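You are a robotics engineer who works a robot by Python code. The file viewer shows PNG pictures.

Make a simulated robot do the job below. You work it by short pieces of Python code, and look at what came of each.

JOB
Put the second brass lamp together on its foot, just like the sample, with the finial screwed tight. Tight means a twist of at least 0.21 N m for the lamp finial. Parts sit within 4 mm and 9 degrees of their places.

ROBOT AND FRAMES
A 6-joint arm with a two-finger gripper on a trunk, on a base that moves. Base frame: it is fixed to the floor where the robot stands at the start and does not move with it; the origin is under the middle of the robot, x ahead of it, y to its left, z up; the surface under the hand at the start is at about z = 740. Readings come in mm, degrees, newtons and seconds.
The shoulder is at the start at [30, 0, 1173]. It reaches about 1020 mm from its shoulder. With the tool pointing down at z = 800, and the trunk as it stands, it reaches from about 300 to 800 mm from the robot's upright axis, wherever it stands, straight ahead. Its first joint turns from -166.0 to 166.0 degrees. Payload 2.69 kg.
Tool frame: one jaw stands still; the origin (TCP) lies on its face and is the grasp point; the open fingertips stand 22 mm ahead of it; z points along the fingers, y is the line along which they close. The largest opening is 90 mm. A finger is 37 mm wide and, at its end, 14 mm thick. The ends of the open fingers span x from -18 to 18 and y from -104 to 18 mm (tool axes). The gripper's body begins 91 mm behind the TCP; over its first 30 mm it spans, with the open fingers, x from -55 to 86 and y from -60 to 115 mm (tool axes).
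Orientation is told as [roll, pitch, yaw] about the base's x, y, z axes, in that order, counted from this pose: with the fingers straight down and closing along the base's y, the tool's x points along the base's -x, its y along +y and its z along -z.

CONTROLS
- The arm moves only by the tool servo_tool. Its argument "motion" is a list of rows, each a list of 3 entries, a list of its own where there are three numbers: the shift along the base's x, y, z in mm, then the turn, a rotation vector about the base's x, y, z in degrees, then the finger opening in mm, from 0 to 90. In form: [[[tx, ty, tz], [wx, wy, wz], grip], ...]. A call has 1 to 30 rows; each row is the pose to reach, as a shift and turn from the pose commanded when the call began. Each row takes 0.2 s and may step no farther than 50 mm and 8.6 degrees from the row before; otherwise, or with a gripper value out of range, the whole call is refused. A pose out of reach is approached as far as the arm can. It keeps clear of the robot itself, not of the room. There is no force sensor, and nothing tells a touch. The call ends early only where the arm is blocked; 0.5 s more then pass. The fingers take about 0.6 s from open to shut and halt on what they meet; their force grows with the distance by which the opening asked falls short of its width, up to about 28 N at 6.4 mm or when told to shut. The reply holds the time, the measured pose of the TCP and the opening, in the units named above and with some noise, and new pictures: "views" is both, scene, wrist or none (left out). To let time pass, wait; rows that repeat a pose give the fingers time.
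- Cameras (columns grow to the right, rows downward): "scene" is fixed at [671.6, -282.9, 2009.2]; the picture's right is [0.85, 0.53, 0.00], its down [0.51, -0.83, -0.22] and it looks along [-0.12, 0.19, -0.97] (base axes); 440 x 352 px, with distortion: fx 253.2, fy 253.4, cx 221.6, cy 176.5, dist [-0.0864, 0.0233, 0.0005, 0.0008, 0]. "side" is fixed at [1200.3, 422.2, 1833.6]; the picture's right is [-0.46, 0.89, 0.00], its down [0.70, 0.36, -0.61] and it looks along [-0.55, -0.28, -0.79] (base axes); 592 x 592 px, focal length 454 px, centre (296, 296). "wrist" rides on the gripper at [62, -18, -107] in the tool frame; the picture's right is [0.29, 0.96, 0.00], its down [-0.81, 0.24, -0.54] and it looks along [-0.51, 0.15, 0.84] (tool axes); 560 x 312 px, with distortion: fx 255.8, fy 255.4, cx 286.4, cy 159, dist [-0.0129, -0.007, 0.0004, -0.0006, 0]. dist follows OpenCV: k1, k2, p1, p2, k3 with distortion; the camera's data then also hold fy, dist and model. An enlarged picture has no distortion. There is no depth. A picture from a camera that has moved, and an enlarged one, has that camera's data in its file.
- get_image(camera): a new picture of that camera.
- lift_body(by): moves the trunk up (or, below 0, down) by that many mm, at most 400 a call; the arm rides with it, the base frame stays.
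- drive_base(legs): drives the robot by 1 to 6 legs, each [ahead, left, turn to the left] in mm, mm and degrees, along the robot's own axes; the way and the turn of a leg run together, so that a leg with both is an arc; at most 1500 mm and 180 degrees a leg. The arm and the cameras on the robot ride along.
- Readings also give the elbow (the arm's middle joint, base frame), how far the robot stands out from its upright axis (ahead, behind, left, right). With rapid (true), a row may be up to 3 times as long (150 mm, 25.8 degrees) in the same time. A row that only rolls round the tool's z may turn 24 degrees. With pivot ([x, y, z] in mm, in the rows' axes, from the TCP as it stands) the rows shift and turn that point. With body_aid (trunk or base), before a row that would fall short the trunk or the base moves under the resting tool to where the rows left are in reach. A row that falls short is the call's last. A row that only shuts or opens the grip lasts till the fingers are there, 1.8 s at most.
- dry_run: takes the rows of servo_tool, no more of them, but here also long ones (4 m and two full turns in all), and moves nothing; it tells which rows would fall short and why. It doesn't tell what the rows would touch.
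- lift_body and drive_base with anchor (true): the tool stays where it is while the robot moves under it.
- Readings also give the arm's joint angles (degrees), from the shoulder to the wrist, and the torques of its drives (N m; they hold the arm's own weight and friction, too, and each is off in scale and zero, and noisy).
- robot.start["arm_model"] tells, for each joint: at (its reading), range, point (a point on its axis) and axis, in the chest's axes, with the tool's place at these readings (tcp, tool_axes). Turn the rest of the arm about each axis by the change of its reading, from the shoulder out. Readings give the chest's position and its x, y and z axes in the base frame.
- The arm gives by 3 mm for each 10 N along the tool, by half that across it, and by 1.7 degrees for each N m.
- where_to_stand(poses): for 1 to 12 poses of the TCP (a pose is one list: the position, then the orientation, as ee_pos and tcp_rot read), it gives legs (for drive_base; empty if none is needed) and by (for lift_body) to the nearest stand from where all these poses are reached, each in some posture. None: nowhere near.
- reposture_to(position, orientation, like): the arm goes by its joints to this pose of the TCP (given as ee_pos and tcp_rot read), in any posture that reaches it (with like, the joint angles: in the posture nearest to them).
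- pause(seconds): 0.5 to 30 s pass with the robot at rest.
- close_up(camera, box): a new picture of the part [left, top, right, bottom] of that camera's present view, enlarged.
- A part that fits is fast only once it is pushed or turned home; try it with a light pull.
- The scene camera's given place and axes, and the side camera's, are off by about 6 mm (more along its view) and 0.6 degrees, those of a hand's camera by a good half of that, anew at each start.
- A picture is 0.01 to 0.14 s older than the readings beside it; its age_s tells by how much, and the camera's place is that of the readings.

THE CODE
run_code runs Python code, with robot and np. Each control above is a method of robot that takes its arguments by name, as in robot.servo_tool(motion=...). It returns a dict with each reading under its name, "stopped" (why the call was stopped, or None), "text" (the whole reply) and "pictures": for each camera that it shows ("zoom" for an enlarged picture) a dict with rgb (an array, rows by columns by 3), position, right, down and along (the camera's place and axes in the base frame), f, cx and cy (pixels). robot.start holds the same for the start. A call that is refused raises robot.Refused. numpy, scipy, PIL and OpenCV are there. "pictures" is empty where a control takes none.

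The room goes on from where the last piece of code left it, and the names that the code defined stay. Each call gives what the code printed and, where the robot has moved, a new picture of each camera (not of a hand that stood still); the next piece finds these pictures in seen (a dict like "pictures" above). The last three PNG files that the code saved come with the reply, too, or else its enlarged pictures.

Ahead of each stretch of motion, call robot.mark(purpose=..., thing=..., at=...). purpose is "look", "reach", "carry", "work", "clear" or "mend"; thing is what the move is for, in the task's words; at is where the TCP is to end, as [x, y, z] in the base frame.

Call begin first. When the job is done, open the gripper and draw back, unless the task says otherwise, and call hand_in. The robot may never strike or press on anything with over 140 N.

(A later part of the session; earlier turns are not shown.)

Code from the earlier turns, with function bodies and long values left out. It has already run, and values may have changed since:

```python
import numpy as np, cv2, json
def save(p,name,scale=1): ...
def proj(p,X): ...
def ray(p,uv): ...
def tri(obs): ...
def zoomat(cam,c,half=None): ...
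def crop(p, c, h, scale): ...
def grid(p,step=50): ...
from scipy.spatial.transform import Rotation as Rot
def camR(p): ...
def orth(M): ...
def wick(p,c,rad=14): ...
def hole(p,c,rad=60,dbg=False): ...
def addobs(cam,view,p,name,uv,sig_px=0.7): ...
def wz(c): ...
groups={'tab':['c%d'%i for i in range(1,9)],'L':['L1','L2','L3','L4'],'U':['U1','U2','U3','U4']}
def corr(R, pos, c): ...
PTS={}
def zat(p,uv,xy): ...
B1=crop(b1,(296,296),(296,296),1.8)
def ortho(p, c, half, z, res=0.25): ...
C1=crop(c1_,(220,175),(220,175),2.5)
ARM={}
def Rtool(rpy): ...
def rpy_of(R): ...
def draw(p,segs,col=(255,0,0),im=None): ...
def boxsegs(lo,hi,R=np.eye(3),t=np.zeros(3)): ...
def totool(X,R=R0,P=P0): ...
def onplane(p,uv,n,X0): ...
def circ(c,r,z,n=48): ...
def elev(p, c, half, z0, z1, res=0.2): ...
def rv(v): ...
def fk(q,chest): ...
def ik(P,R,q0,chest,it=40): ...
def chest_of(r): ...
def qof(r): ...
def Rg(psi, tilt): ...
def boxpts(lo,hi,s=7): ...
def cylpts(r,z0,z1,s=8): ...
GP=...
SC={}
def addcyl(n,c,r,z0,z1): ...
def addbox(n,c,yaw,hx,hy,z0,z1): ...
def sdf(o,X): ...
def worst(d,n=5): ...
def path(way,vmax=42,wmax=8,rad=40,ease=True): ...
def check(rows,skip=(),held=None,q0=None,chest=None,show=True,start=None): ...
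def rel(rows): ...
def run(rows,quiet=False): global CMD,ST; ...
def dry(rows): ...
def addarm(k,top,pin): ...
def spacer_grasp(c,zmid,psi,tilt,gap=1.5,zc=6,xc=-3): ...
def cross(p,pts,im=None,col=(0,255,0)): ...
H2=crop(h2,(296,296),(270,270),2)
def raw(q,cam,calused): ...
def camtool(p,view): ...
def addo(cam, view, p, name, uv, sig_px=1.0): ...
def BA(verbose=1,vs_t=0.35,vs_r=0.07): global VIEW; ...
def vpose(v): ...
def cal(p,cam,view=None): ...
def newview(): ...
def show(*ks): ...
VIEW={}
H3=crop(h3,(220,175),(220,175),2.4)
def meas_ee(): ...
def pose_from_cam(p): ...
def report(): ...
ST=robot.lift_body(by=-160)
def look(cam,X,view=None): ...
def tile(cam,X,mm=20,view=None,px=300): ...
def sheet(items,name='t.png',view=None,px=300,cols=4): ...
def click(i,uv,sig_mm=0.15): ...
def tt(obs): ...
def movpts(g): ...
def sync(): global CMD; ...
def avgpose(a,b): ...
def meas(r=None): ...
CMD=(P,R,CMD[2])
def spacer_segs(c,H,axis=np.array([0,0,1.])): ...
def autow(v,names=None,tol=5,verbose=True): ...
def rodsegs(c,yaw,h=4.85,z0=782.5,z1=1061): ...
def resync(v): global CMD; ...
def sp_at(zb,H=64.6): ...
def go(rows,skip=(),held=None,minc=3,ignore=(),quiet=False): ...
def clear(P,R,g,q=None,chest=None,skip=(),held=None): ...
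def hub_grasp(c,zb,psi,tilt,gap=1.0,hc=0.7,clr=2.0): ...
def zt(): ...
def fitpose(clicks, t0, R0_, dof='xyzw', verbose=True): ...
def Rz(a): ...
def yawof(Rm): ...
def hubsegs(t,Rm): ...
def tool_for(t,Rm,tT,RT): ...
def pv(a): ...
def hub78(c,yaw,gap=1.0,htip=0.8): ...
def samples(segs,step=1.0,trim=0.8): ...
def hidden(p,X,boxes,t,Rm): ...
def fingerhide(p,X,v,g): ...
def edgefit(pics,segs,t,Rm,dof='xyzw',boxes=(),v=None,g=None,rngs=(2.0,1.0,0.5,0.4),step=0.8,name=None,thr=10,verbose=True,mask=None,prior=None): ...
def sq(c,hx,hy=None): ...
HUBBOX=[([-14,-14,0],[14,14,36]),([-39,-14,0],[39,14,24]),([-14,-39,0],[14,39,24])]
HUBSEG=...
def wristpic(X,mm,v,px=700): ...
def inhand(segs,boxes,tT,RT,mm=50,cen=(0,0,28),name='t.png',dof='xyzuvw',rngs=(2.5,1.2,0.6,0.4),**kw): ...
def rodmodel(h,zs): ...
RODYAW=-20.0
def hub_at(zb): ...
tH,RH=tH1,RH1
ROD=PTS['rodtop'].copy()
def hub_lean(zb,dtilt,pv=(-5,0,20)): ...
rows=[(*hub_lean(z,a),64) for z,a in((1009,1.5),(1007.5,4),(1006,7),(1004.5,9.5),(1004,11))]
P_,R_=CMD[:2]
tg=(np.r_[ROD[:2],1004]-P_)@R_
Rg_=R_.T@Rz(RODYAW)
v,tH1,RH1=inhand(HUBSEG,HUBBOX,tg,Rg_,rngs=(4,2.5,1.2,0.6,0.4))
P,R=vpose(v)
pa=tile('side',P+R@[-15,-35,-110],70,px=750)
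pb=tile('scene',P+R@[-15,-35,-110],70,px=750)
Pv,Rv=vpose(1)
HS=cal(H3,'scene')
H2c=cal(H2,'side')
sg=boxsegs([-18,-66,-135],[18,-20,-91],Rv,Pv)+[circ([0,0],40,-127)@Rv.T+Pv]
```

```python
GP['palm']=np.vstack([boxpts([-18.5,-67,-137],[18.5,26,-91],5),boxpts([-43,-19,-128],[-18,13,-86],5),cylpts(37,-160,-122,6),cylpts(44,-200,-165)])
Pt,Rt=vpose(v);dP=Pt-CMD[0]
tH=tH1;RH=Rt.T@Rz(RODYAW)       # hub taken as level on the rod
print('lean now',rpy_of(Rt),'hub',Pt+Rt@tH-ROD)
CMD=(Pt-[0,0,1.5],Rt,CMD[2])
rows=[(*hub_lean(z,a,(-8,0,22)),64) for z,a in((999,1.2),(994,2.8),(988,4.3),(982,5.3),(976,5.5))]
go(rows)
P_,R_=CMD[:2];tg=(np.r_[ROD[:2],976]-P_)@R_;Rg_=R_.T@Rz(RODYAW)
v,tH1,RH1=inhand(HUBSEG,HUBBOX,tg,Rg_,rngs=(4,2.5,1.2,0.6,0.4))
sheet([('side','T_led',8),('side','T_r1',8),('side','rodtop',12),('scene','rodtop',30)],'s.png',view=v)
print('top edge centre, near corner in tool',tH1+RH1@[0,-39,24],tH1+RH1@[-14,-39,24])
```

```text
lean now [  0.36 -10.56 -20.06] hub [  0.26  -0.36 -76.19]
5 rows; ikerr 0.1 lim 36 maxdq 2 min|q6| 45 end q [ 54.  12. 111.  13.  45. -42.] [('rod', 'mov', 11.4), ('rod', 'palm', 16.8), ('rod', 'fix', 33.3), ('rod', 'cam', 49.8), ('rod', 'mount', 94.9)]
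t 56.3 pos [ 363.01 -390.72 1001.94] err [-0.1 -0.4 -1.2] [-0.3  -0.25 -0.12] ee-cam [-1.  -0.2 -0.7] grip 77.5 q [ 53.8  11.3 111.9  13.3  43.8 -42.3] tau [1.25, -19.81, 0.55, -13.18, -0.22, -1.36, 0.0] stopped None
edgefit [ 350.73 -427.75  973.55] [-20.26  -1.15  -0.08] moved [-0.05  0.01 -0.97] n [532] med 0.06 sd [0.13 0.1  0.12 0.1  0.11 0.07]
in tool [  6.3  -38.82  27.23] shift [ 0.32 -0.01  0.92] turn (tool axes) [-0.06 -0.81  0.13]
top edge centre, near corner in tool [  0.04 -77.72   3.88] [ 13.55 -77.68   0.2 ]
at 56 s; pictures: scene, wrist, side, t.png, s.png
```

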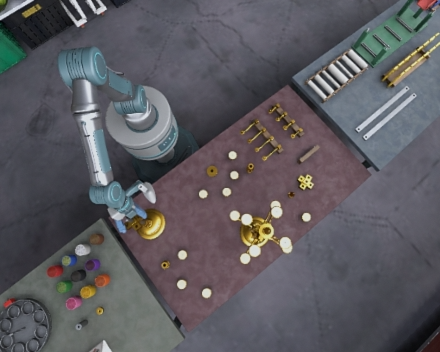

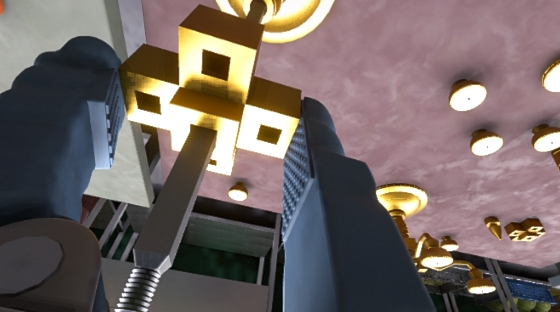

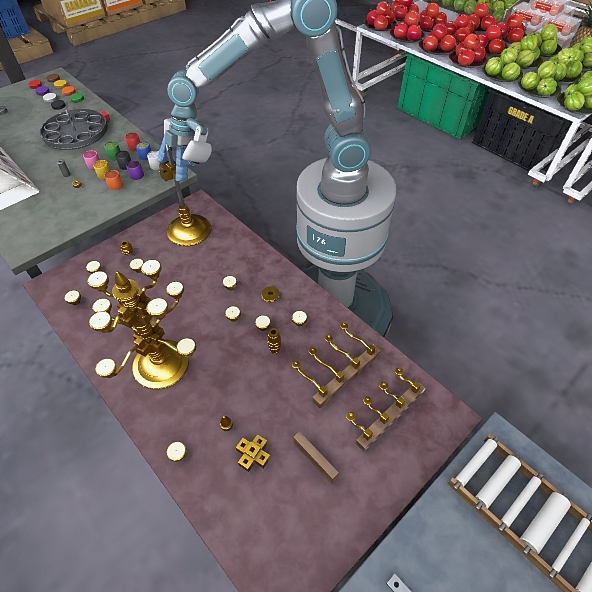

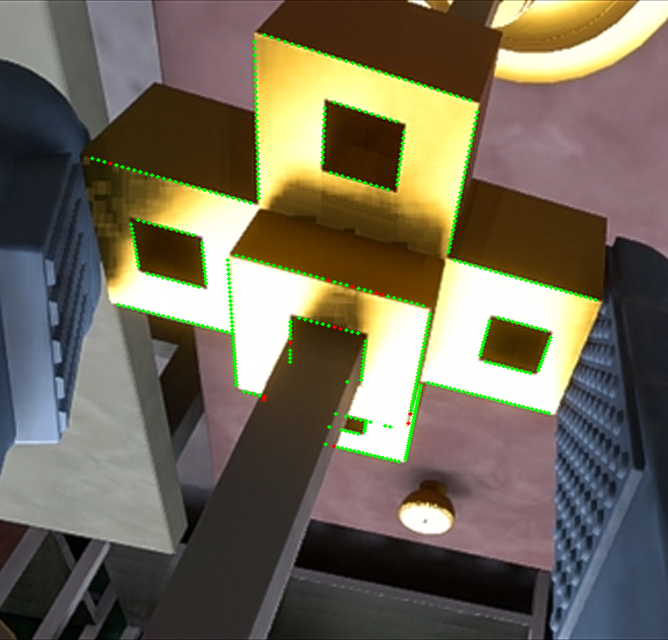

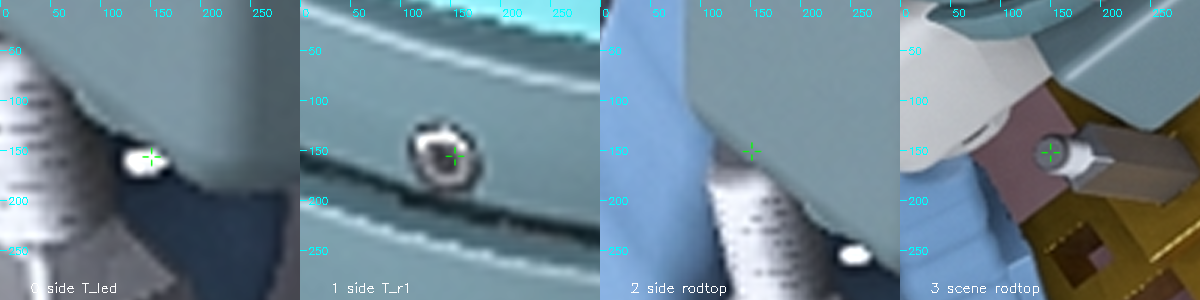

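```python
for i,uv in {0:(146,160),1:(145,158)}.items(): click(i,uv,0.18)
autow(v,verbose=False);BA(0);resync(v);ROD=PTS['rodtop'].copy();Pt,Rt=CMD[:2]
tH=tH1;RH=Rt.T@Rz(RODYAW);print('hub',Pt+Rt@tH-ROD,rpy_of(Rt))
addbox('rod',ROD,-20,5,5,782,1079)
zs=[968,960,949,936,921,906,892,880,870,862,856,852,849.6,849]
rows=[(*hub_lean(z,-0.4,(0,0,18)),64) for z in zs]
go(rows,minc=2.5)
v,tH1,RH1=inhand(HUBSEG,HUBBOX,tH,RH,rngs=(4,2.5,1.2,0.6,0.4))
sheet([('side','T_led',8),('side','T_r1',8),('side','rodtop',12),('side',np.r_[ROD[:2],850],45)],'s.png',view=v)
```

```text
hub [   0.04   -0.51 -105.14] [  0.24 -16.39 -20.12]
14 rows; ikerr 0.1 lim 28 maxdq 2 min|q6| 27 end q [ 54.  23. 119.  20.  27. -51.] [('rod', 'palm', 3.8), ('rod', 'mov', 8.8), ('rod', 'wrist', 16.8), ('rod', 'fore', 17.1), ('stack.spC', 'fix', 20.8)]
t 59.3 pos [ 362.96 -389.86  879.34] err [-0.1  0.3  2.3] [-0.2  -0.17  0.13] ee-cam [-0.4  1.  -1.1] grip 77.5 q [ 53.7  21.7 119.5  20.6  26.5 -51.2] tau [0.37, -21.7, 0.34, -9.51, -0.01, 0.04, 0.27] stopped None
edgefit [ 351.25 -426.36  850.2 ] [-20.05  -0.01  -0.17] moved [ 0.21  0.01 -0.6 ] n [535] med 0.05 sd [0.13 0.09 0.12 0.09 0.1  0.06]
in tool [  6.28 -38.74  27.87] shift [-0.02  0.08  0.63] turn (tool axes) [ 0.08 -0.14  0.14]
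at 59 s; pictures: scene, wrist, side, t.png, s.png
```

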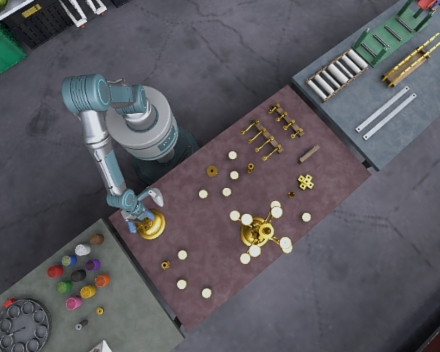

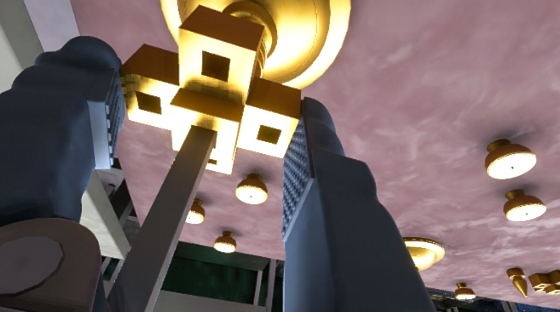

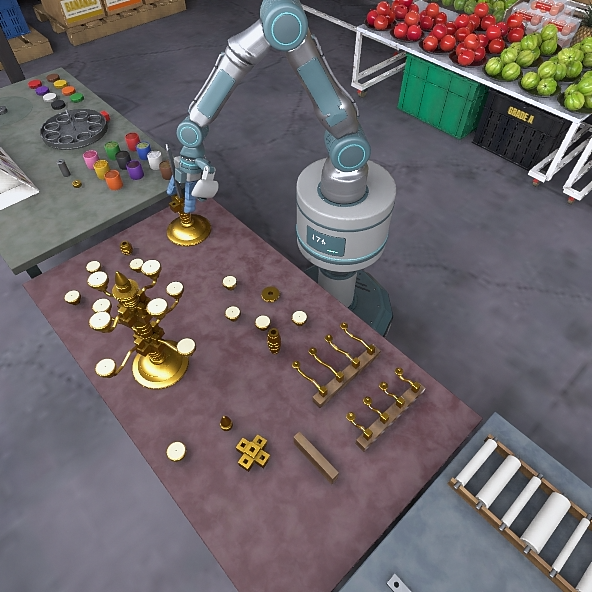

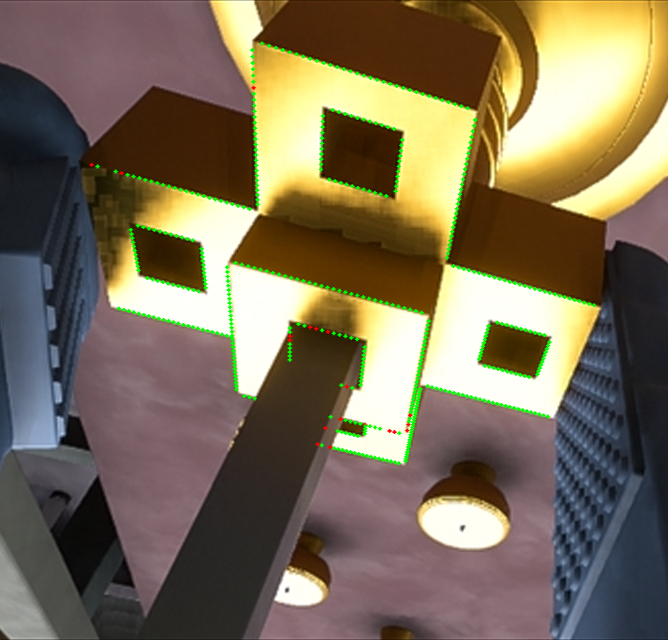

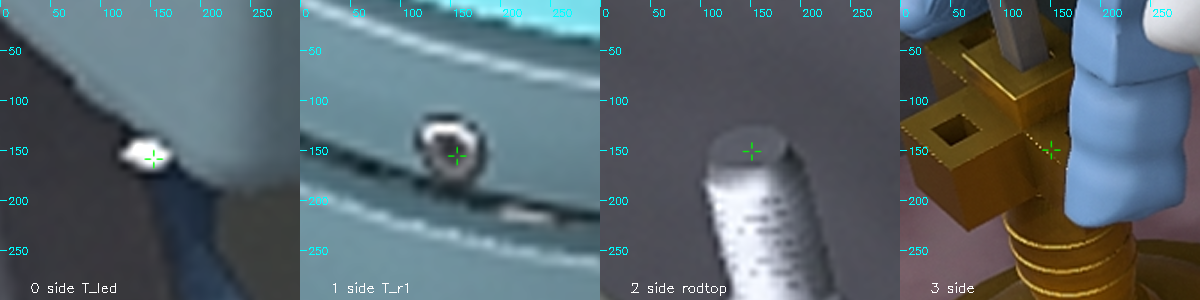

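```python
for i,uv in {0:(146,154),1:(150,150)}.items(): click(i,uv,0.18)
autow(v,verbose=False);BA(0);resync(v);ROD=PTS['rodtop'].copy();ZT=zt()
HUB1=(CMD[0]+CMD[1]@tH1,CMD[1]@RH1);print(HUB1[0],Rot.from_matrix(HUB1[1]).as_euler('ZYX',degrees=True))
def addhub(n,t,yaw):
    addbox(n+'.a',t,yaw,39,14,t[2],t[2]+24);addbox(n+'.b',t,yaw,14,39,t[2],t[2]+24);addbox(n+'.c',t,yaw,14,14,t[2],t[2]+36)
addhub('H1',HUB1[0],-20)
for k in ARM:
    addarm(k,PTS[k+'top'],PTS[k+'pin'])
for k in 'ls':
    c=(PTS[k+'1top']+PTS[k+'4top'])/2;addbox('rack'+k,c,-20.4,116,14,ZT,c[2]-26)
for k in groups['tab']: addcyl(k,PTS[k],23,ZT,PTS[k][2]+2)
for k in('spA','spB'): addcyl(k,PTS[k],18.5,ZT,PTS[k][2])
show('l1top','l1pin','l4top','s1top','s1pin')
# arm frame: origin at the block's bottom centre, x along the arm, z up
def arm_grip(tilt=26,a=5.3,h=28.3,gap=0.0):
    Rt=Rg(180,tilt);Pt=np.array([a,-(7.4+gap),h]);return (-Pt)@Rt,Rt.T     # arm pose in the tool frame
tA,RA=arm_grip()
def rackpose(k):
    d=PTS[k+'pin']-PTS[k+'top'];Rm=Rz(np.degrees(np.arctan2(d[1],d[0])))@rv([0,np.radians(3.8),0])
    return PTS[k+'top']-Rm@[0,0,26],Rm
GHELD=14.5
for al,q7 in((160,-50),(-110,-120),(70,60),(-20,140)):
    Pq,Rq=tool_for(HUB1[0]+Rz(al)@[28,0,24],Rz(al),tA,RA);q,e=ik(Pq,Rq,[52,25,105,{160:40,-110:30,70:-30,-20:-10}[al],45,q7],chest_of(ST))
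    print(al,q.round(0),round(e,1),worst(clear(Pq,Rq,14,q,chest_of(ST)),6))
for k in('l1','l2','l3','l4','s1','s4'):
    Pq,Rq=tool_for(*rackpose(k),tA,RA);q,e=ik(Pq,Rq,[-20,45,90,40,35,-80],chest_of(ST))
    print(k,q.round(0),round(e,1),worst(clear(Pq,Rq,28,q,chest_of(ST),skip=[k+'.blk']),5))
```

```text
[ 351.22 -426.9   850.28] [-20.08  -0.04  -0.19]
l1top [537.2 306.  791.7] [0.9 0.9 1.5]
l1pin [502.8 211.7 794.6] [0.9 0.8 1.5]
l4top [706.2 243.9 791.4] [0.7 0.8 1. ]
s1top [588.9 447.3 791.2] [1.  0.9 1.5]
s1pin [570.3 394.7 797.7] [1.  0.9 1.5]
160 [ 63.  18. 125.  45.  25. -82.] 0.0 [('H1.a', 'fix', 1.3), ('H1.c', 'fix', 1.4), ('rod', 'fix', 3.4), ('rod', 'mov', 7.4), ('H1.a', 'mov', 7.7), ('H1.c', 'mov', 7.9)]
-110 [  64.   39.   86.   19.   74. -143.] 0.0 [('H1.b', 'fix', 1.3), ('H1.c', 'fix', 1.4), ('rod', 'fix', 3.1), ('rod', 'mov', 7.1), ('H1.b', 'mov', 7.7), ('H1.c', 'mov', 7.9)]
70 [ 39.  24. 114. -40.  40. 102.] 0.0 [('H1.b', 'fix', 1.3), ('H1.c', 'fix', 1.4), ('rod', 'fix', 3.2), ('rod', 'mov', 7.5), ('H1.b', 'mov', 7.7), ('H1.c', 'mov', 7.9)]
-20 [ 47.  45.  75. -12.  83. 157.] 0.0 [('H1.a', 'fix', 1.3), ('H1.c', 'fix', 1.4), ('rod', 'fix', 2.9), ('rod', 'mov', 7.2), ('H1.a', 'mov', 7.7), ('H1.c', 'mov', 7.9)]
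l1 [ -23.   38.  113.   71.   23. -113.] 0.0 [('rackl', 'fix', -0.2), ('rackl', 'mov', 2.5), ('l1.tube', 'fix', 3.9), ('l2.blk', 'mov', 9.1), ('l2.tube', 'mov', 12.9)]
l2 [ -18.   42.  104.   60.   27. -104.] 0.0 [('rackl', 'fix', -0.2), ('rackl', 'mov', 2.5), ('l2.tube', 'fix', 3.9), ('l3.blk', 'mov', 9.2), ('l3.tube', 'mov', 13.1)]
l3 [-15.  47.  94.  51.  32. -98.] 0.0 [('rackl', 'fix', -0.5), ('rackl', 'mov', 2.2), ('l3.tube', 'fix', 3.9), ('l4.blk', 'mov', 9.3), ('l4.tube', 'mov', 13.0)]
l4 [-12.  52.  82.  44.  37. -92.] 0.0 [('rackl', 'fix', -0.5), ('l4.tube', 'fix', 3.9), ('rackl', 'mov', 4.4), ('l4.tube', 'mov', 17.1), ('table', 'fix', 25.4)]
s1 [-33.  49.  90.  47.  25. -78.] 0.0 [('racks', 'fix', -0.4), ('racks', 'mov', 2.3), ('s1.tube', 'fix', 3.9), ('s2.blk', 'mov', 9.1), ('s2.tube', 'mov', 12.9)]
s4 [-22.  65.  54.  32.  44. -68.] 0.0 [('racks', 'fix', -0.3), ('s4.tube', 'fix', 3.9), ('racks', 'mov', 4.6), ('s4.tube', 'mov', 17.1), ('s4.disc', 'fix', 18.8)]
at 59 s; pictures: 407_zoom.png, 408_zoom.png, 409_zoom.png
```

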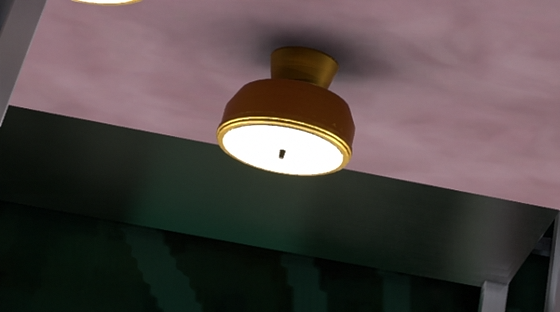

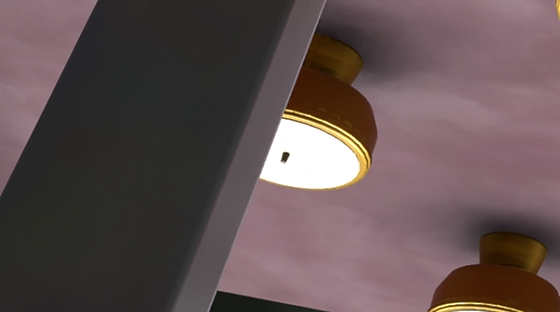

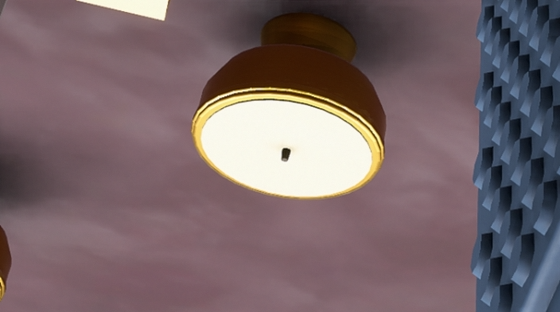

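```python
Pc,Rc=CMD[:2];E=Rz(-20)
robot.mark(purpose='clear',thing='lower hub',at=[float(x) for x in Pc+E@[-60,3,45]])
run([(Pc,Rc,90)],quiet=True);GHELD=0
def hover_arm(k,back=32):
    Pq,Rq=tool_for(*rackpose(k),tA,RA);return Pq,Rq,Pq-back*Rq[:,2]+4*Rq[:,1]
Pq,Rq,Ph=hover_arm('l4')
rows=path([CMD,(Pc+E@[-5,3,3],Rc,90),(Pc+E@[-62,4,36],Rg(-18,18),90),(np.array([400,-170,950.]),Rg(20,22),60),(Ph+[-30,-70,90],Rg(62,28),34),(Ph,Rq,30)],rad=60)
robot.mark(purpose='reach',thing='long arm',at=[float(x) for x in Pq])
go(rows,ignore=[('H1.b','fix')])
v=newview();autow(v)
sheet([('side','T_led',8),('side','T_r1',8),('scene','T_led',8),('scene','T_r1',8),('wrist','l4top',12),('wrist','l3top',12),('wrist','s4top',12),('wrist','s4pin',12)],'s.png',view=v)
qw=wristpic(PTS['l4top']+[-5,-12,-12],32,v,800);save(grid(qw),'t.png')
```

```text
23 rows; ikerr 0.0 lim 14 maxdq 6 min|q6| 26 end q [-11.  48.  85.  43.  39. -91.] [('H1.b', 'fix', 2.8), ('l4.blk', 'fix', 11.6), ('l4.tube', 'fix', 13.1), ('rod', 'mov', 14.4), ('rod', 'palm', 15.7)]
t 66.1 pos [690.03 227.13 820.92] err [ 2.  -0.7 -0.2] [-0.06  0.1  -0.13] ee-cam [ 0.5  0.3 -1.1] grip 30.0 q [-10.7  47.6  85.7  43.1  38.5 -91.5] tau [0.93, -29.59, 0.7, -8.89, 0.43, -0.16, 0.09] stopped None
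[]
at 66 s; pictures: scene, wrist, side, s.png, t.png
```

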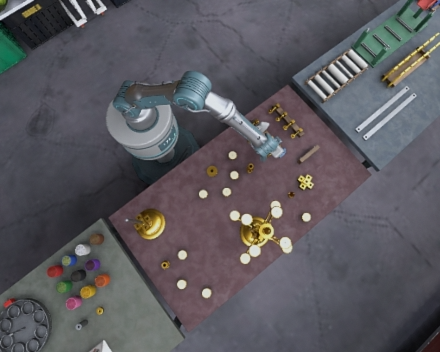

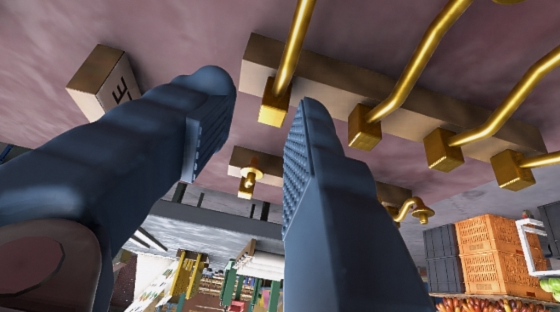

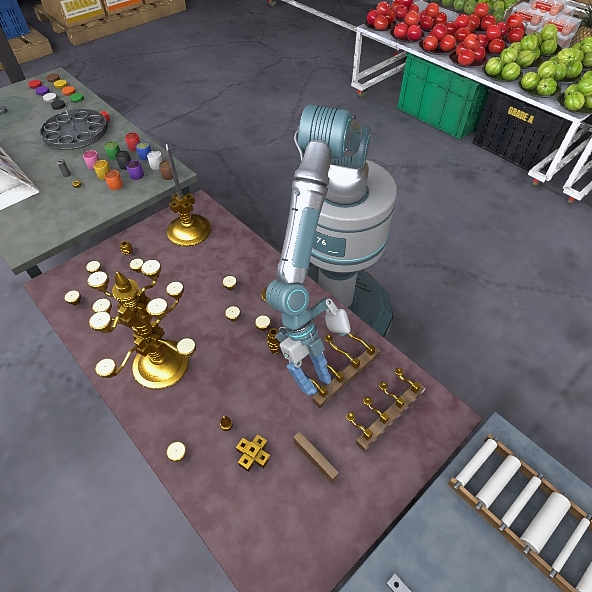

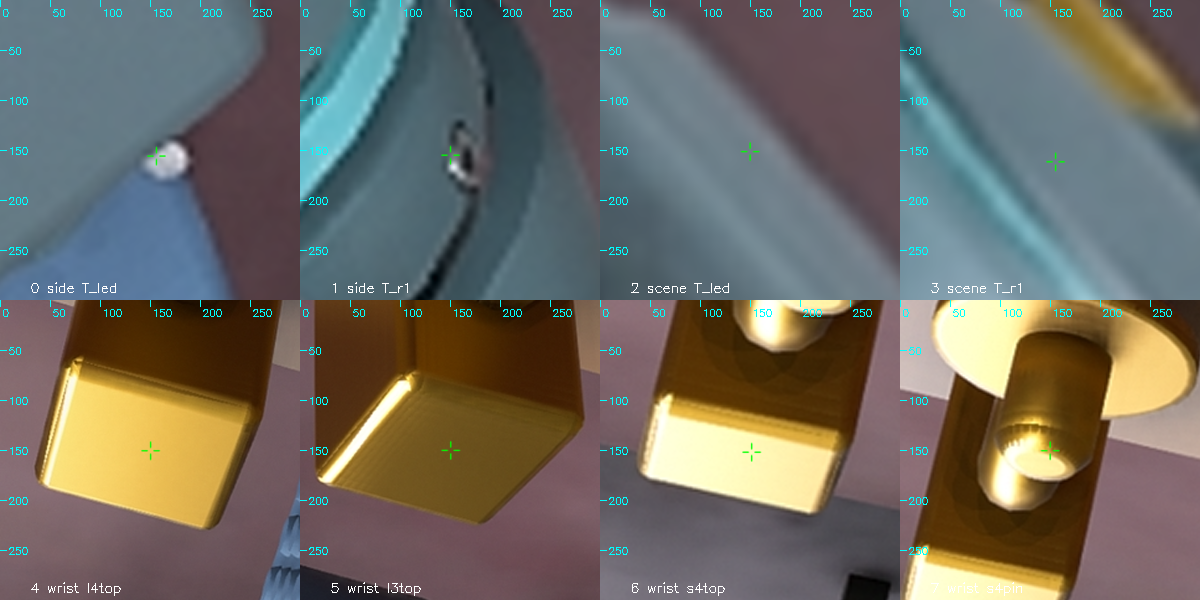

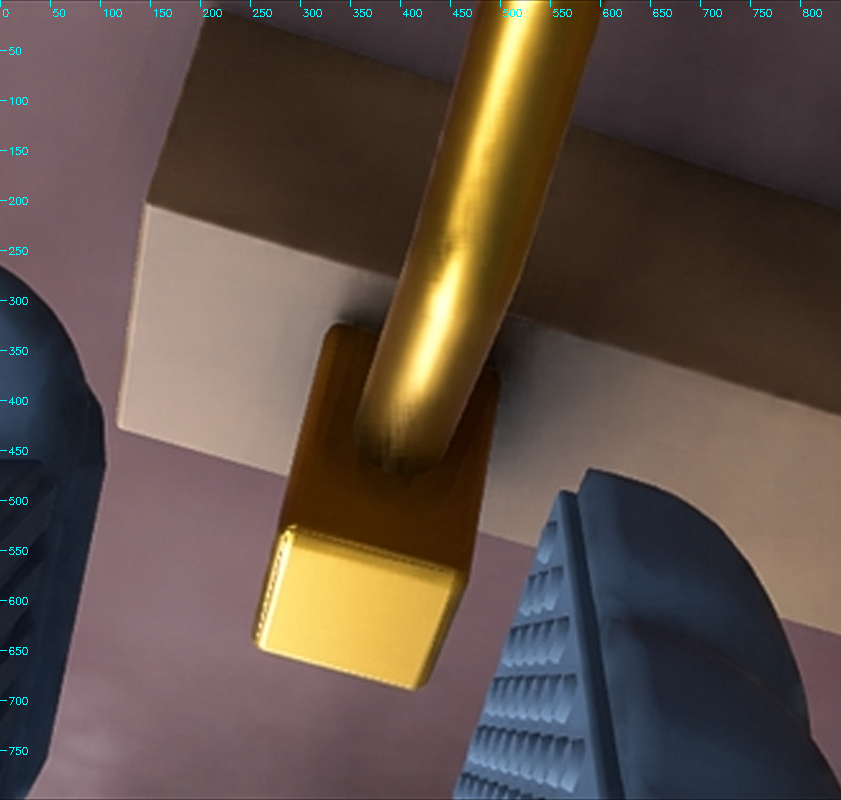

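```python
for i,uv in {0:(166,160),1:(166,157),4:(148,146),5:(148,149),6:(143,153),7:(140,165)}.items(): click(i,uv,0.18)
BA(0);print(VIEW[v][3:]);qw=cal(qw,'wrist',v)
def rbox_sil(p,t,Rm,b=7.5,H=26.,r=1.0):
    # silhouette and crease edges of a rounded block as seen from camera p
    o=(p['position']-t)@Rm;segs=[];lo=np.array([-b+r,-b+r,r]);hi=np.array([b-r,b-r,H-r])
    for a in range(3):
        i,j=[k for k in range(3) if k!=a]
        for si in(0,1):
            for sj in(0,1):
                s=np.zeros((2,3));s[:,i]=(lo,hi)[si][i];s[:,j]=(lo,hi)[sj][j];s[:,a]=[lo[a]+0.3,hi[a]-0.3]
                d=o-s.mean(0);d[a]=0;d/=np.linalg.norm(d);n=np.zeros(3);n[i],n[j]=-d[j],d[i]
                for sg_ in(1,-1):
                    m=sg_*n
                    if m[i]*(2*si-1)>0 and m[j]*(2*sj-1)>0: segs.append(s+r*m)
    return segs
def tubemask(t,Rm):
    def m(p,X):
        o=(p['position']-t)@Rm;Y=(X-t)@Rm;d=o-Y;d/=np.linalg.norm(d,axis=1)[:,None];ok=np.ones(len(X),bool)
        for c in TUBE:
            w=c-Y;s=(w*d).sum(1);ok&=~((np.linalg.norm(w-s[:,None]*d,axis=1)<4.8)&(s>0))
        return ok
    return m
TUBE=np.c_[np.arange(8,60,2.),np.zeros(26),np.interp(np.arange(8,60,2.),[8,28,55,80],[13,18,8,7])]
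t0,R0a=rackpose('l4')
for b in(7.3,7.5,7.7):
  for H in (26,):
    t_,R_=edgefit([qw],rbox_sil(qw,t0,R0a,b,H),t0,R0a,'xyz',(),v,rngs=(1.2,0.7,0.4),step=0.4,name='t.png',mask=tubemask(t0,R0a),thr=5)
    print(b,H,(t_-t0)@R0a)
```

```text
[-0.11  0.16 -0.35]
edgefit [704.4  235.68 773.32] [-110.28    3.8     0.  ] moved [-2.62 -9.72  8.09] n [188] med 0.03 sd [0.12 0.42 0.32]
7.3 26 [9.47 0.92 8.74]
edgefit [705.24 238.58 771.03] [-110.28    3.8     0.  ] moved [-1.77 -6.83  5.8 ] n [189] med 0.03 sd [0.12 0.42 0.31]
7.5 26 [6.62 0.7  6.25]
edgefit [706.1  241.55 768.69] [-110.28    3.8     0.  ] moved [-0.91 -3.85  3.47] n [191] med 0.03 sd [0.11 0.4  0.3 ]
7.7 26 [3.69 0.48 3.72]
at 66 s; pictures: t.png
```

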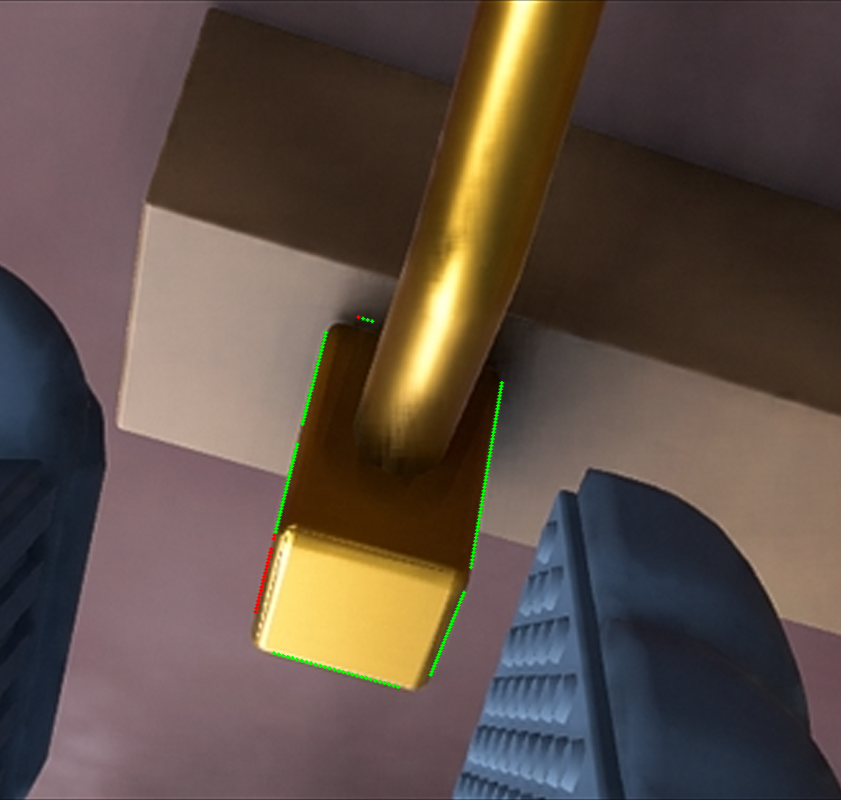

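```python
def armfit(pics,t,Rm,dof,v=None,b=8.,H=26.,r=1.,name='t.png',rngs=(1.2,0.7,0.4),prior=None,extra=None,verbose=True,g=None):
    # silhouettes differ per camera: tag samples by picture through the mask
    allseg=[];own=[]
    for i,p in enumerate(pics):
        s=rbox_sil(p,t,Rm,b,H,r)+(extra(p,t,Rm) if extra else []);n=len(samples(s,0.4)[0]);allseg+=s;own+=[i]*n
    own=np.array(own);M=samples(allseg,0.4)[0];tm=tubemask(t,Rm);isblk=(M[:,0]<9)
    def mask(p,X):
        i=[j for j,q in enumerate(pics) if q is p][0]
        return (own==i)&(tm(p,X)|~isblk)
    return edgefit(pics,allseg,t,Rm,dof,(),v,g,rngs=rngs,step=0.4,name=name,mask=mask,thr=5,prior=prior,verbose=verbose)
def sub(p,X,mm,px=500):
    d=np.dot(X-p['position'],p['along']);h=int(mm*p['f']/d);return crop(p,proj(p,X)[0],(h,h),px/(2*h)+1e-9)
pb1=sub(cal(B1,'side'),t0+[0,0,13],22);pc1=sub(cal(C1,'scene'),t0+[0,0,13],22)
fingerhide_=fingerhide
for H,r in((26,1),(25,1),(24,1),(25,1.3),(25,0.7)):
    ti=PTS['l4top']-R0a@[0,0,H]
    t_,R_=armfit([qw,pb1,pc1],ti,R0a,'xyzuvw',None,8,H,r,verbose=False);print(H,r,(t_-ti)@R0a,Rot.from_matrix(R_).as_euler('ZYX',degrees=True))
ti=PTS['l4top']-R0a@[0,0,25];t_,R_=armfit([qw,pb1,pc1],ti,R0a,'xyzuvw',None,8,25,1)
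# tube shape in the arm's own plane
def armplane(p,t,Rm,x0=-15,x1=120,z0=-30,z1=50,res=0.125):
    U,V=np.meshgrid(np.arange(x0,x1,res),np.arange(z1,z0,-res));X=np.c_[U.ravel(),np.zeros(U.size),V.ravel()]@Rm.T+t
    uv=proj(p,X).astype(np.float32);im=cv2.remap(np.asarray(p['rgb']).astype(np.uint8),uv[:,0].reshape(U.shape),uv[:,1].reshape(U.shape),cv2.INTER_CUBIC)
    for x in range(-10,x1,10): cv2.line(im,(int((x-x0)/res),0),(int((x-x0)/res),10),(0,255,255),1);cv2.putText(im,str(x),(int((x-x0)/res)-8,24),0,0.4,(0,255,255),1)
    for z in range(z0,z1,10): cv2.line(im,(0,int((z1-z)/res)),(10,int((z1-z)/res)),(0,255,255),1);cv2.putText(im,str(z),(12,int((z1-z)/res)+4),0,0.4,(0,255,255),1)
    return im
save(armplane(cal(B1,'side'),t_,R_),'s.png')
print('pin',(PTS['l4pin']-t_)@R_,'disc',(PTS['l4disc']-t_)@R_)
```

```text
26 1 [0.72 0.2  0.94] [-108.7     2.96    0.13]
25 1 [0.44 0.19 0.83] [-108.66    3.6     0.21]
24 1 [0.12 0.23 0.58] [-108.92    3.96    0.55]
25 1.3 [0.3  0.21 0.93] [-109.27    3.88    0.29]
25 0.7 [0.59 0.17 0.73] [-108.32    3.24    0.1 ]
edgefit [706.99 244.82 767.03] [-108.66    3.6     0.21] moved [ 0.   -0.52  0.8 ] n [193, 217, 191] med 0.11 sd [0.05 0.09 0.08 0.29 0.17 0.28]
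pin [100.16  -2.96  34.57] disc [99.9  -2.8  24.86]
at 66 s; pictures: t.png, s.png
```

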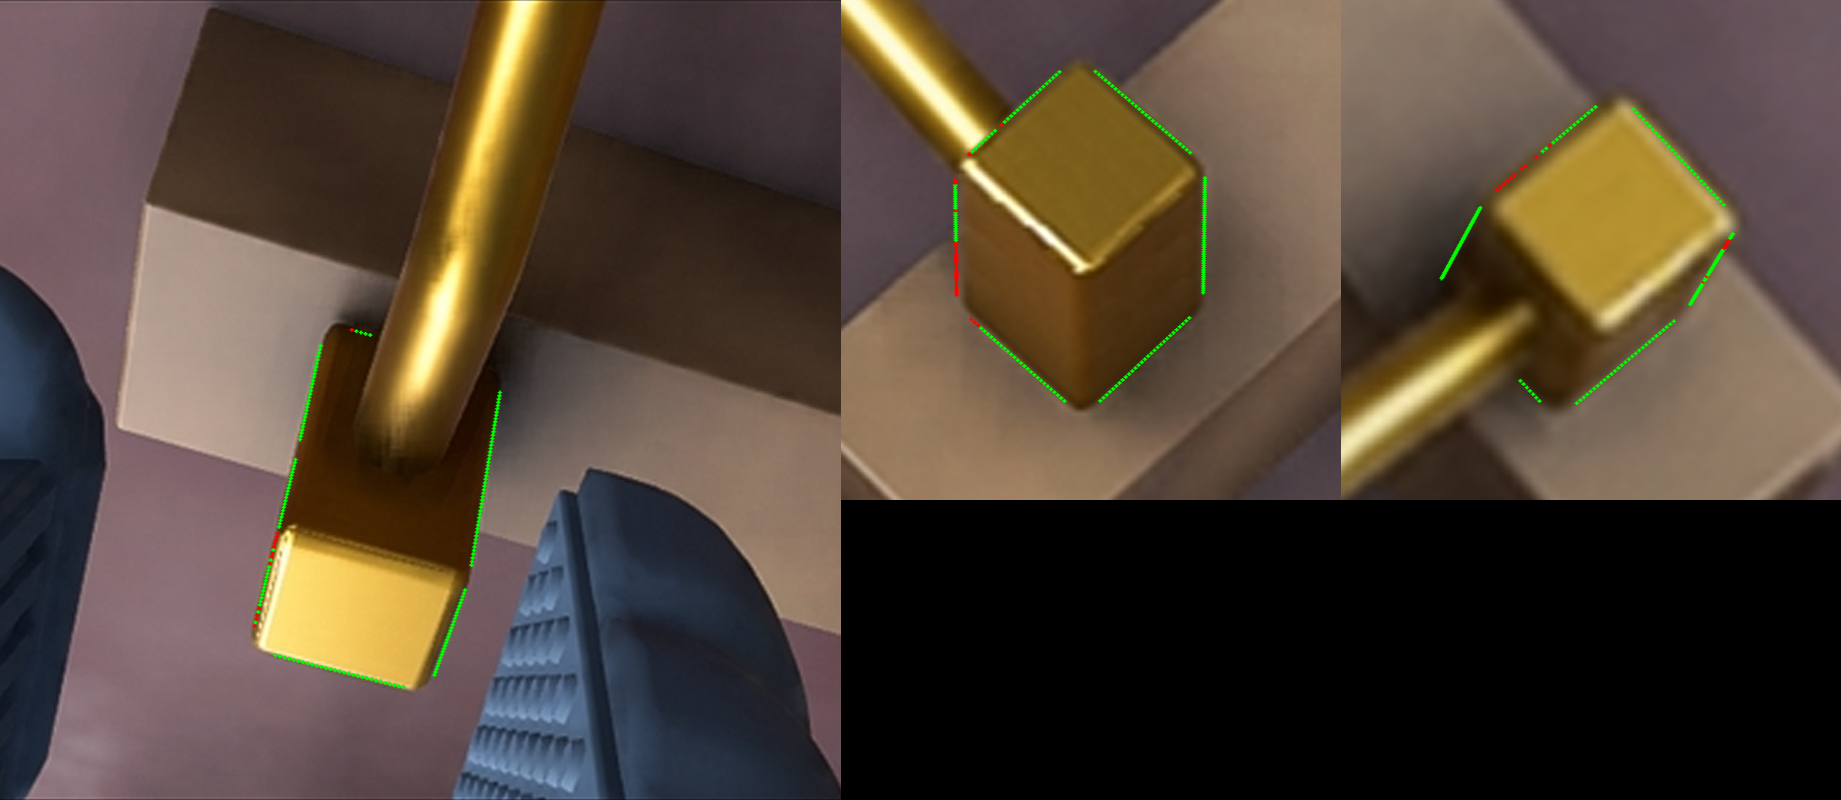

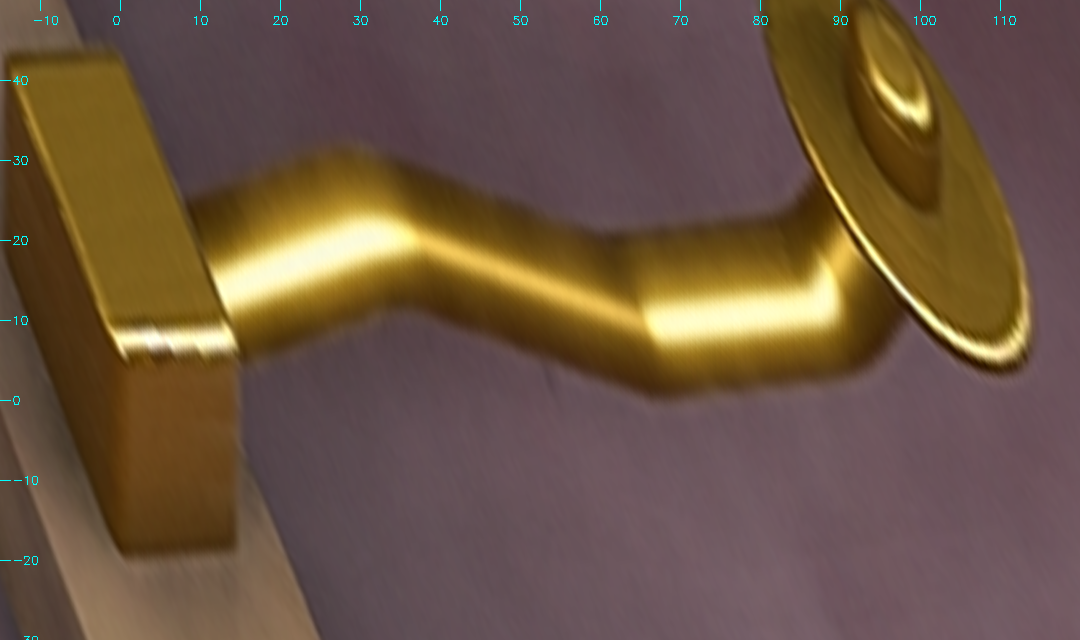

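```python
Xa,ra=tri([(cal(B1,'side'),(290,847)),(cal(C1,'scene'),(856,621)),(qw,(146,203))]);Xb,rb=tri([(cal(B1,'side'),(371,928)),(cal(C1,'scene'),(916,573)),(qw,(118,427))]);print(Xa,ra,Xb,rb)
ZR=(Xa[2]+Xb[2])/2;print('block top over rack',(t_+R_@[0,0,25])[2]-ZR)
AH=25.5
def rackpose(k):
    d=PTS[k+'pin']-PTS[k+'top'];Rm=Rz(np.degrees(np.arctan2(d[1],d[0])))@rv([0,np.radians(3.7),0])
    return PTS[k+'top']+[0,0,0.3]-Rm@[0,0,AH],Rm
def arm_grip(tilt=26,a=5.3,h=28.3,gap=0.0):
    Rt=Rg(180,tilt);Pt=np.array([a,-(8+gap),h]);return (-Pt)@Rt,Rt.T
tA,RA=arm_grip()
t0,R0a=rackpose('l4');print(t0,t0[2]-ZR)
t1,_=armfit([qw],t0,R0a,'xyz',v,8,AH,1.1,prior=[0.7,0.7,0.7,0,0,0]);print((t1-t0)@R0a)
```

```text
[725.76 224.14 765.22] [0.19 0.16 0.07] [735.33 249.92 765.58] [0.21 0.21 0.1 ]
block top over rack 26.57740858292391
[706.99 245.33 766.02] 0.6227310067640701
edgefit [707.29 245.65 765.95] [-110.28    3.7     0.  ] moved [ 0.3   0.32 -0.07] n [184] med 0.03 sd [0.09 0.33 0.25]
[-0.4   0.17 -0.1 ]
at 66 s; pictures: t.png
```

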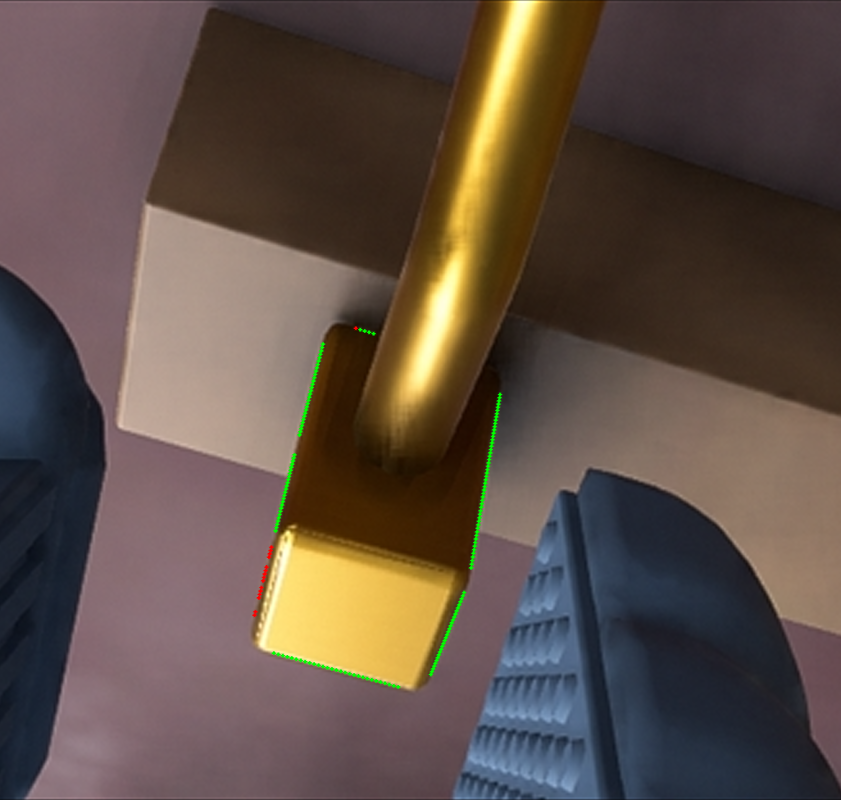

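```python
AH=26.
def rackpose(k):
    d=PTS[k+'pin']-PTS[k+'top'];Rm=Rz(np.degrees(np.arctan2(d[1],d[0])))@rv([0,np.radians(3.7),0])
    return PTS[k+'top']+[0,0,0.5]-Rm@[0,0,AH],Rm
resync(v)
t0,R0a=rackpose('l4');t0=t0+R0a@[-0.2,0.17,0]
def arm_in(t0,R0a,k):
    Pq,Rq=tool_for(t0,R0a,tA,RA);ez,ey=Rq[:,2],Rq[:,1]
    rows=[(Pq-24*ez+3*ey,Rq,29),(Pq-14*ez+2.2*ey,Rq,28),(Pq-6*ez+1.6*ey,Rq,27),(Pq-1.5*ez+0.8*ey,Rq,25),(Pq+0.1*ey,Rq,21),(Pq+0.1*ey,Rq,15),(Pq+0.1*ey,Rq,4)]
    global GHELD
    GHELD=16;go(rows,skip=[k+'.blk'],minc=2,ignore=[('rack'+k[0],'fix'),('rack'+k[0],'mov')])
arm_in(t0,R0a,'l4')
def arm_inhand(tT,RT,dof='xyz',name='t.png',prior=(0.7,0.7,0.7,0.5,0.5,0.5),v=None,mm=30):
    v=newview() if v is None else v
    P,R=vpose(v);t=P+R@tT;Rm=R@RT
    qw=wristpic(t+Rm@[0,0,4],mm,v,800)
    t_,R_=armfit([qw],t,Rm,dof,v,8,AH,1.1,name=name,prior=list(prior),rngs=(1.6,1.0,0.6,0.4),verbose=False)
    a=(t_-P)@R;b=R.T@R_;print('in tool',a,'shift (arm axes)',(a-tT)@RT,'turn (arm axes)',np.degrees(Rot.from_matrix(RT.T@b).as_rotvec()))
    return v,a,b,qw
v,a_,b_,qw=arm_inhand(tA,RA)
sheet([('side',t0+[0,0,15],35),('scene',t0+[0,0,15],35),('side','T_led',8)],'s.png',view=v,px=400,cols=3)
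```

```text
7 rows; ikerr 0.0 lim 61 maxdq 1 min|q6| 37 end q [-12.  52.  83.  44.  37. -92.] [('rackl', 'fix', -0.2), ('rackl', 'mov', 3.3), ('l4.tube', 'fix', 4.1), ('l4.tube', 'mov', 4.8), ('l3.blk', 'fix', 25.4)]
t 68.1 pos [695.67 241.31 794.6 ] err [-1.5 -0.3  1. ] [-0.   -0.06 -0.04] ee-cam [-0.3  0.9 -1.5] grip 15.1 q [-11.9  50.9  83.8  44.4  36.8 -92.1] tau [-1.49, -29.49, 0.2, -6.84, 0.3, 0.68, 0.27] stopped None
in tool [ 7.79 -8.3  27.7 ] shift (arm axes) [ 0.16  0.3  -0.01] turn (arm axes) [-0.  0. -0.]
at 68 s; pictures: scene, wrist, side, t.png, s.png
```

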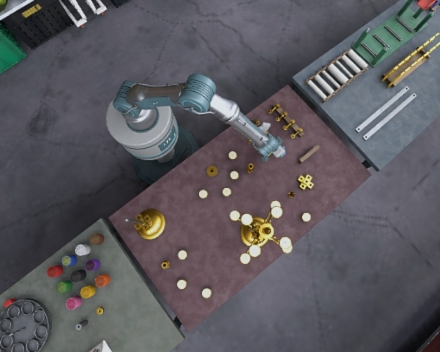

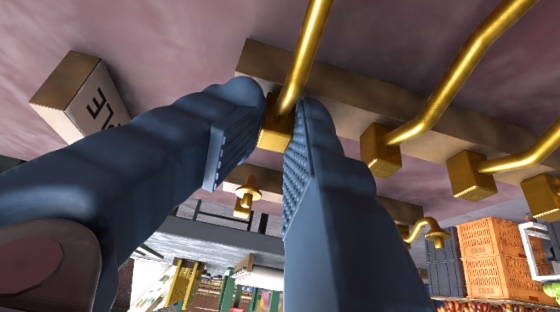

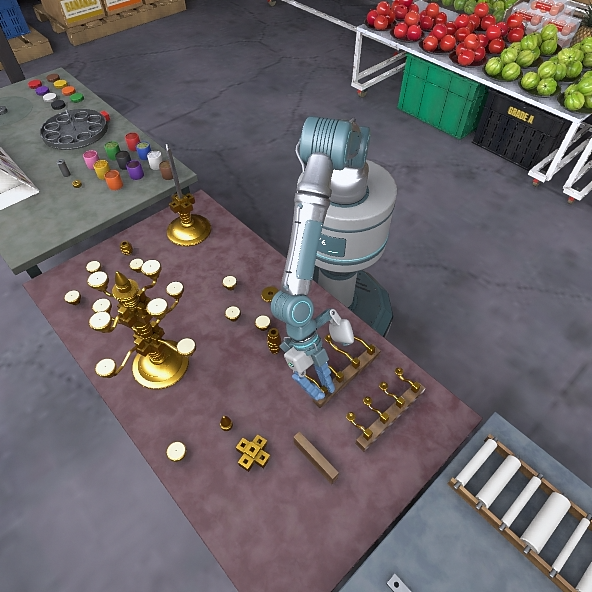

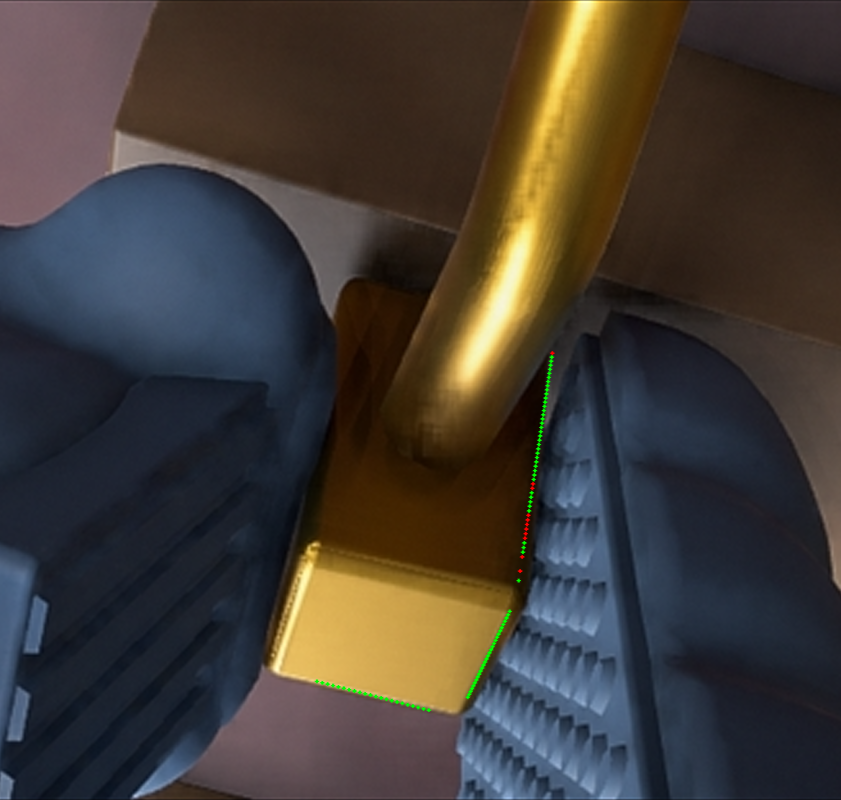

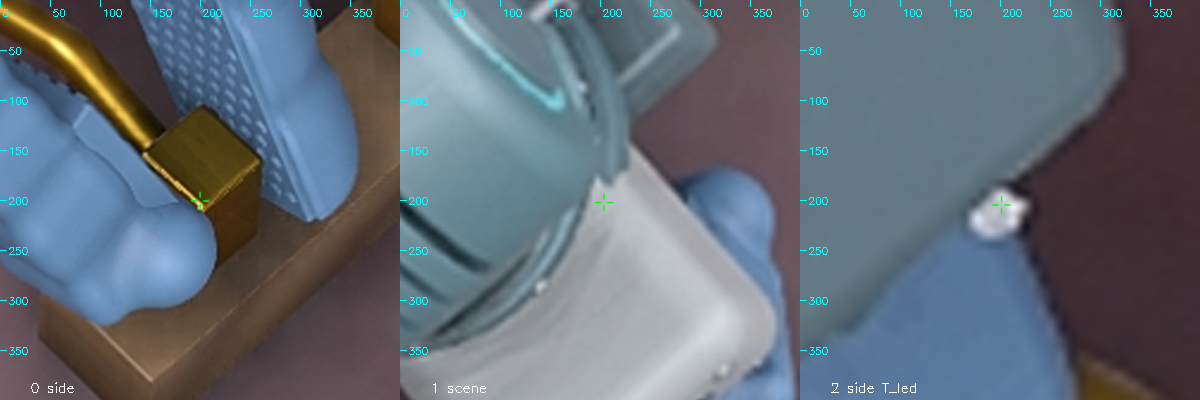

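```python
def arm_out_rows(t0,R0a,tT,RT):
    # from the commanded grasp: level the arm about the middle of its peg while rising
    Pc,Rc=CMD[:2];c=Pc+Rc@tT+Rc@RT@[0,0,-9];ax_=(Rc@RT)[:,1];out=[]
    for dz,a in((1.0,1.3),(3.5,2.7),(9,3.5),(17,3.7),(27,3.7)):
        Q_=rv(-np.radians(a)*ax_);out.append((c+Q_@(Pc-c)+[0,0,dz],Q_@Rc,4))
    return out
rows=arm_out_rows(t0,R0a,tA,RA);rows+=[(rows[-1][0]+[0,0,9],rows[-1][1],4),(rows[-1][0]+[0,0,13],rows[-1][1],4)]
robot.mark(purpose='carry',thing='long arm',at=[float(x) for x in tool_for(HUB1[0]+Rz(160)@[28,0,24],Rz(160),tA,RA)[0]])
go(rows,skip=['l4'],minc=0)
for s in('blk','tube','disc','pin'): SC.pop('l4.'+s)
v,a_,b_,qw=arm_inhand(tA,RA,mm=38)
P,R=vpose(v);t=P+R@a_;Rm=R@b_
sheet([('side',t+[0,0,0],35),('side',t+Rm@[100,0,30],20),('scene',t+Rm@[100,0,30],20),('side','T_led',8),('side','l3top',12),('side',t0,25)],'s.png',view=v,px=400,cols=3)
```

```text
7 rows; ikerr 0.0 lim 63 maxdq 3 min|q6| 37 end q [-13.  48.  80.  34.  41. -81.] [('rackl', 'fix', 1.1), ('rackl', 'mov', 5.5), ('table', 'fix', 27.0), ('l3.blk', 'fix', 28.2), ('table', 'mov', 31.3)]
t 69.9 pos [695.08 245.51 834.52] err [-2.9  1.6  0.5] [ 0.03 -0.14  0.41] ee-cam [-0.3  0.8  0.1] grip 15.1 q [-13.1  47.8  81.3  34.2  41.  -81.3] tau [1.55, -31.3, 0.71, -9.32, 0.45, -0.12, 0.13] stopped None
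in tool [ 7.57 -8.27 27.79] shift (arm axes) [-0.08  0.27  0.  ] turn (arm axes) [ 0.  0. -0.]
at 70 s; pictures: scene, wrist, side, t.png, s.png
```

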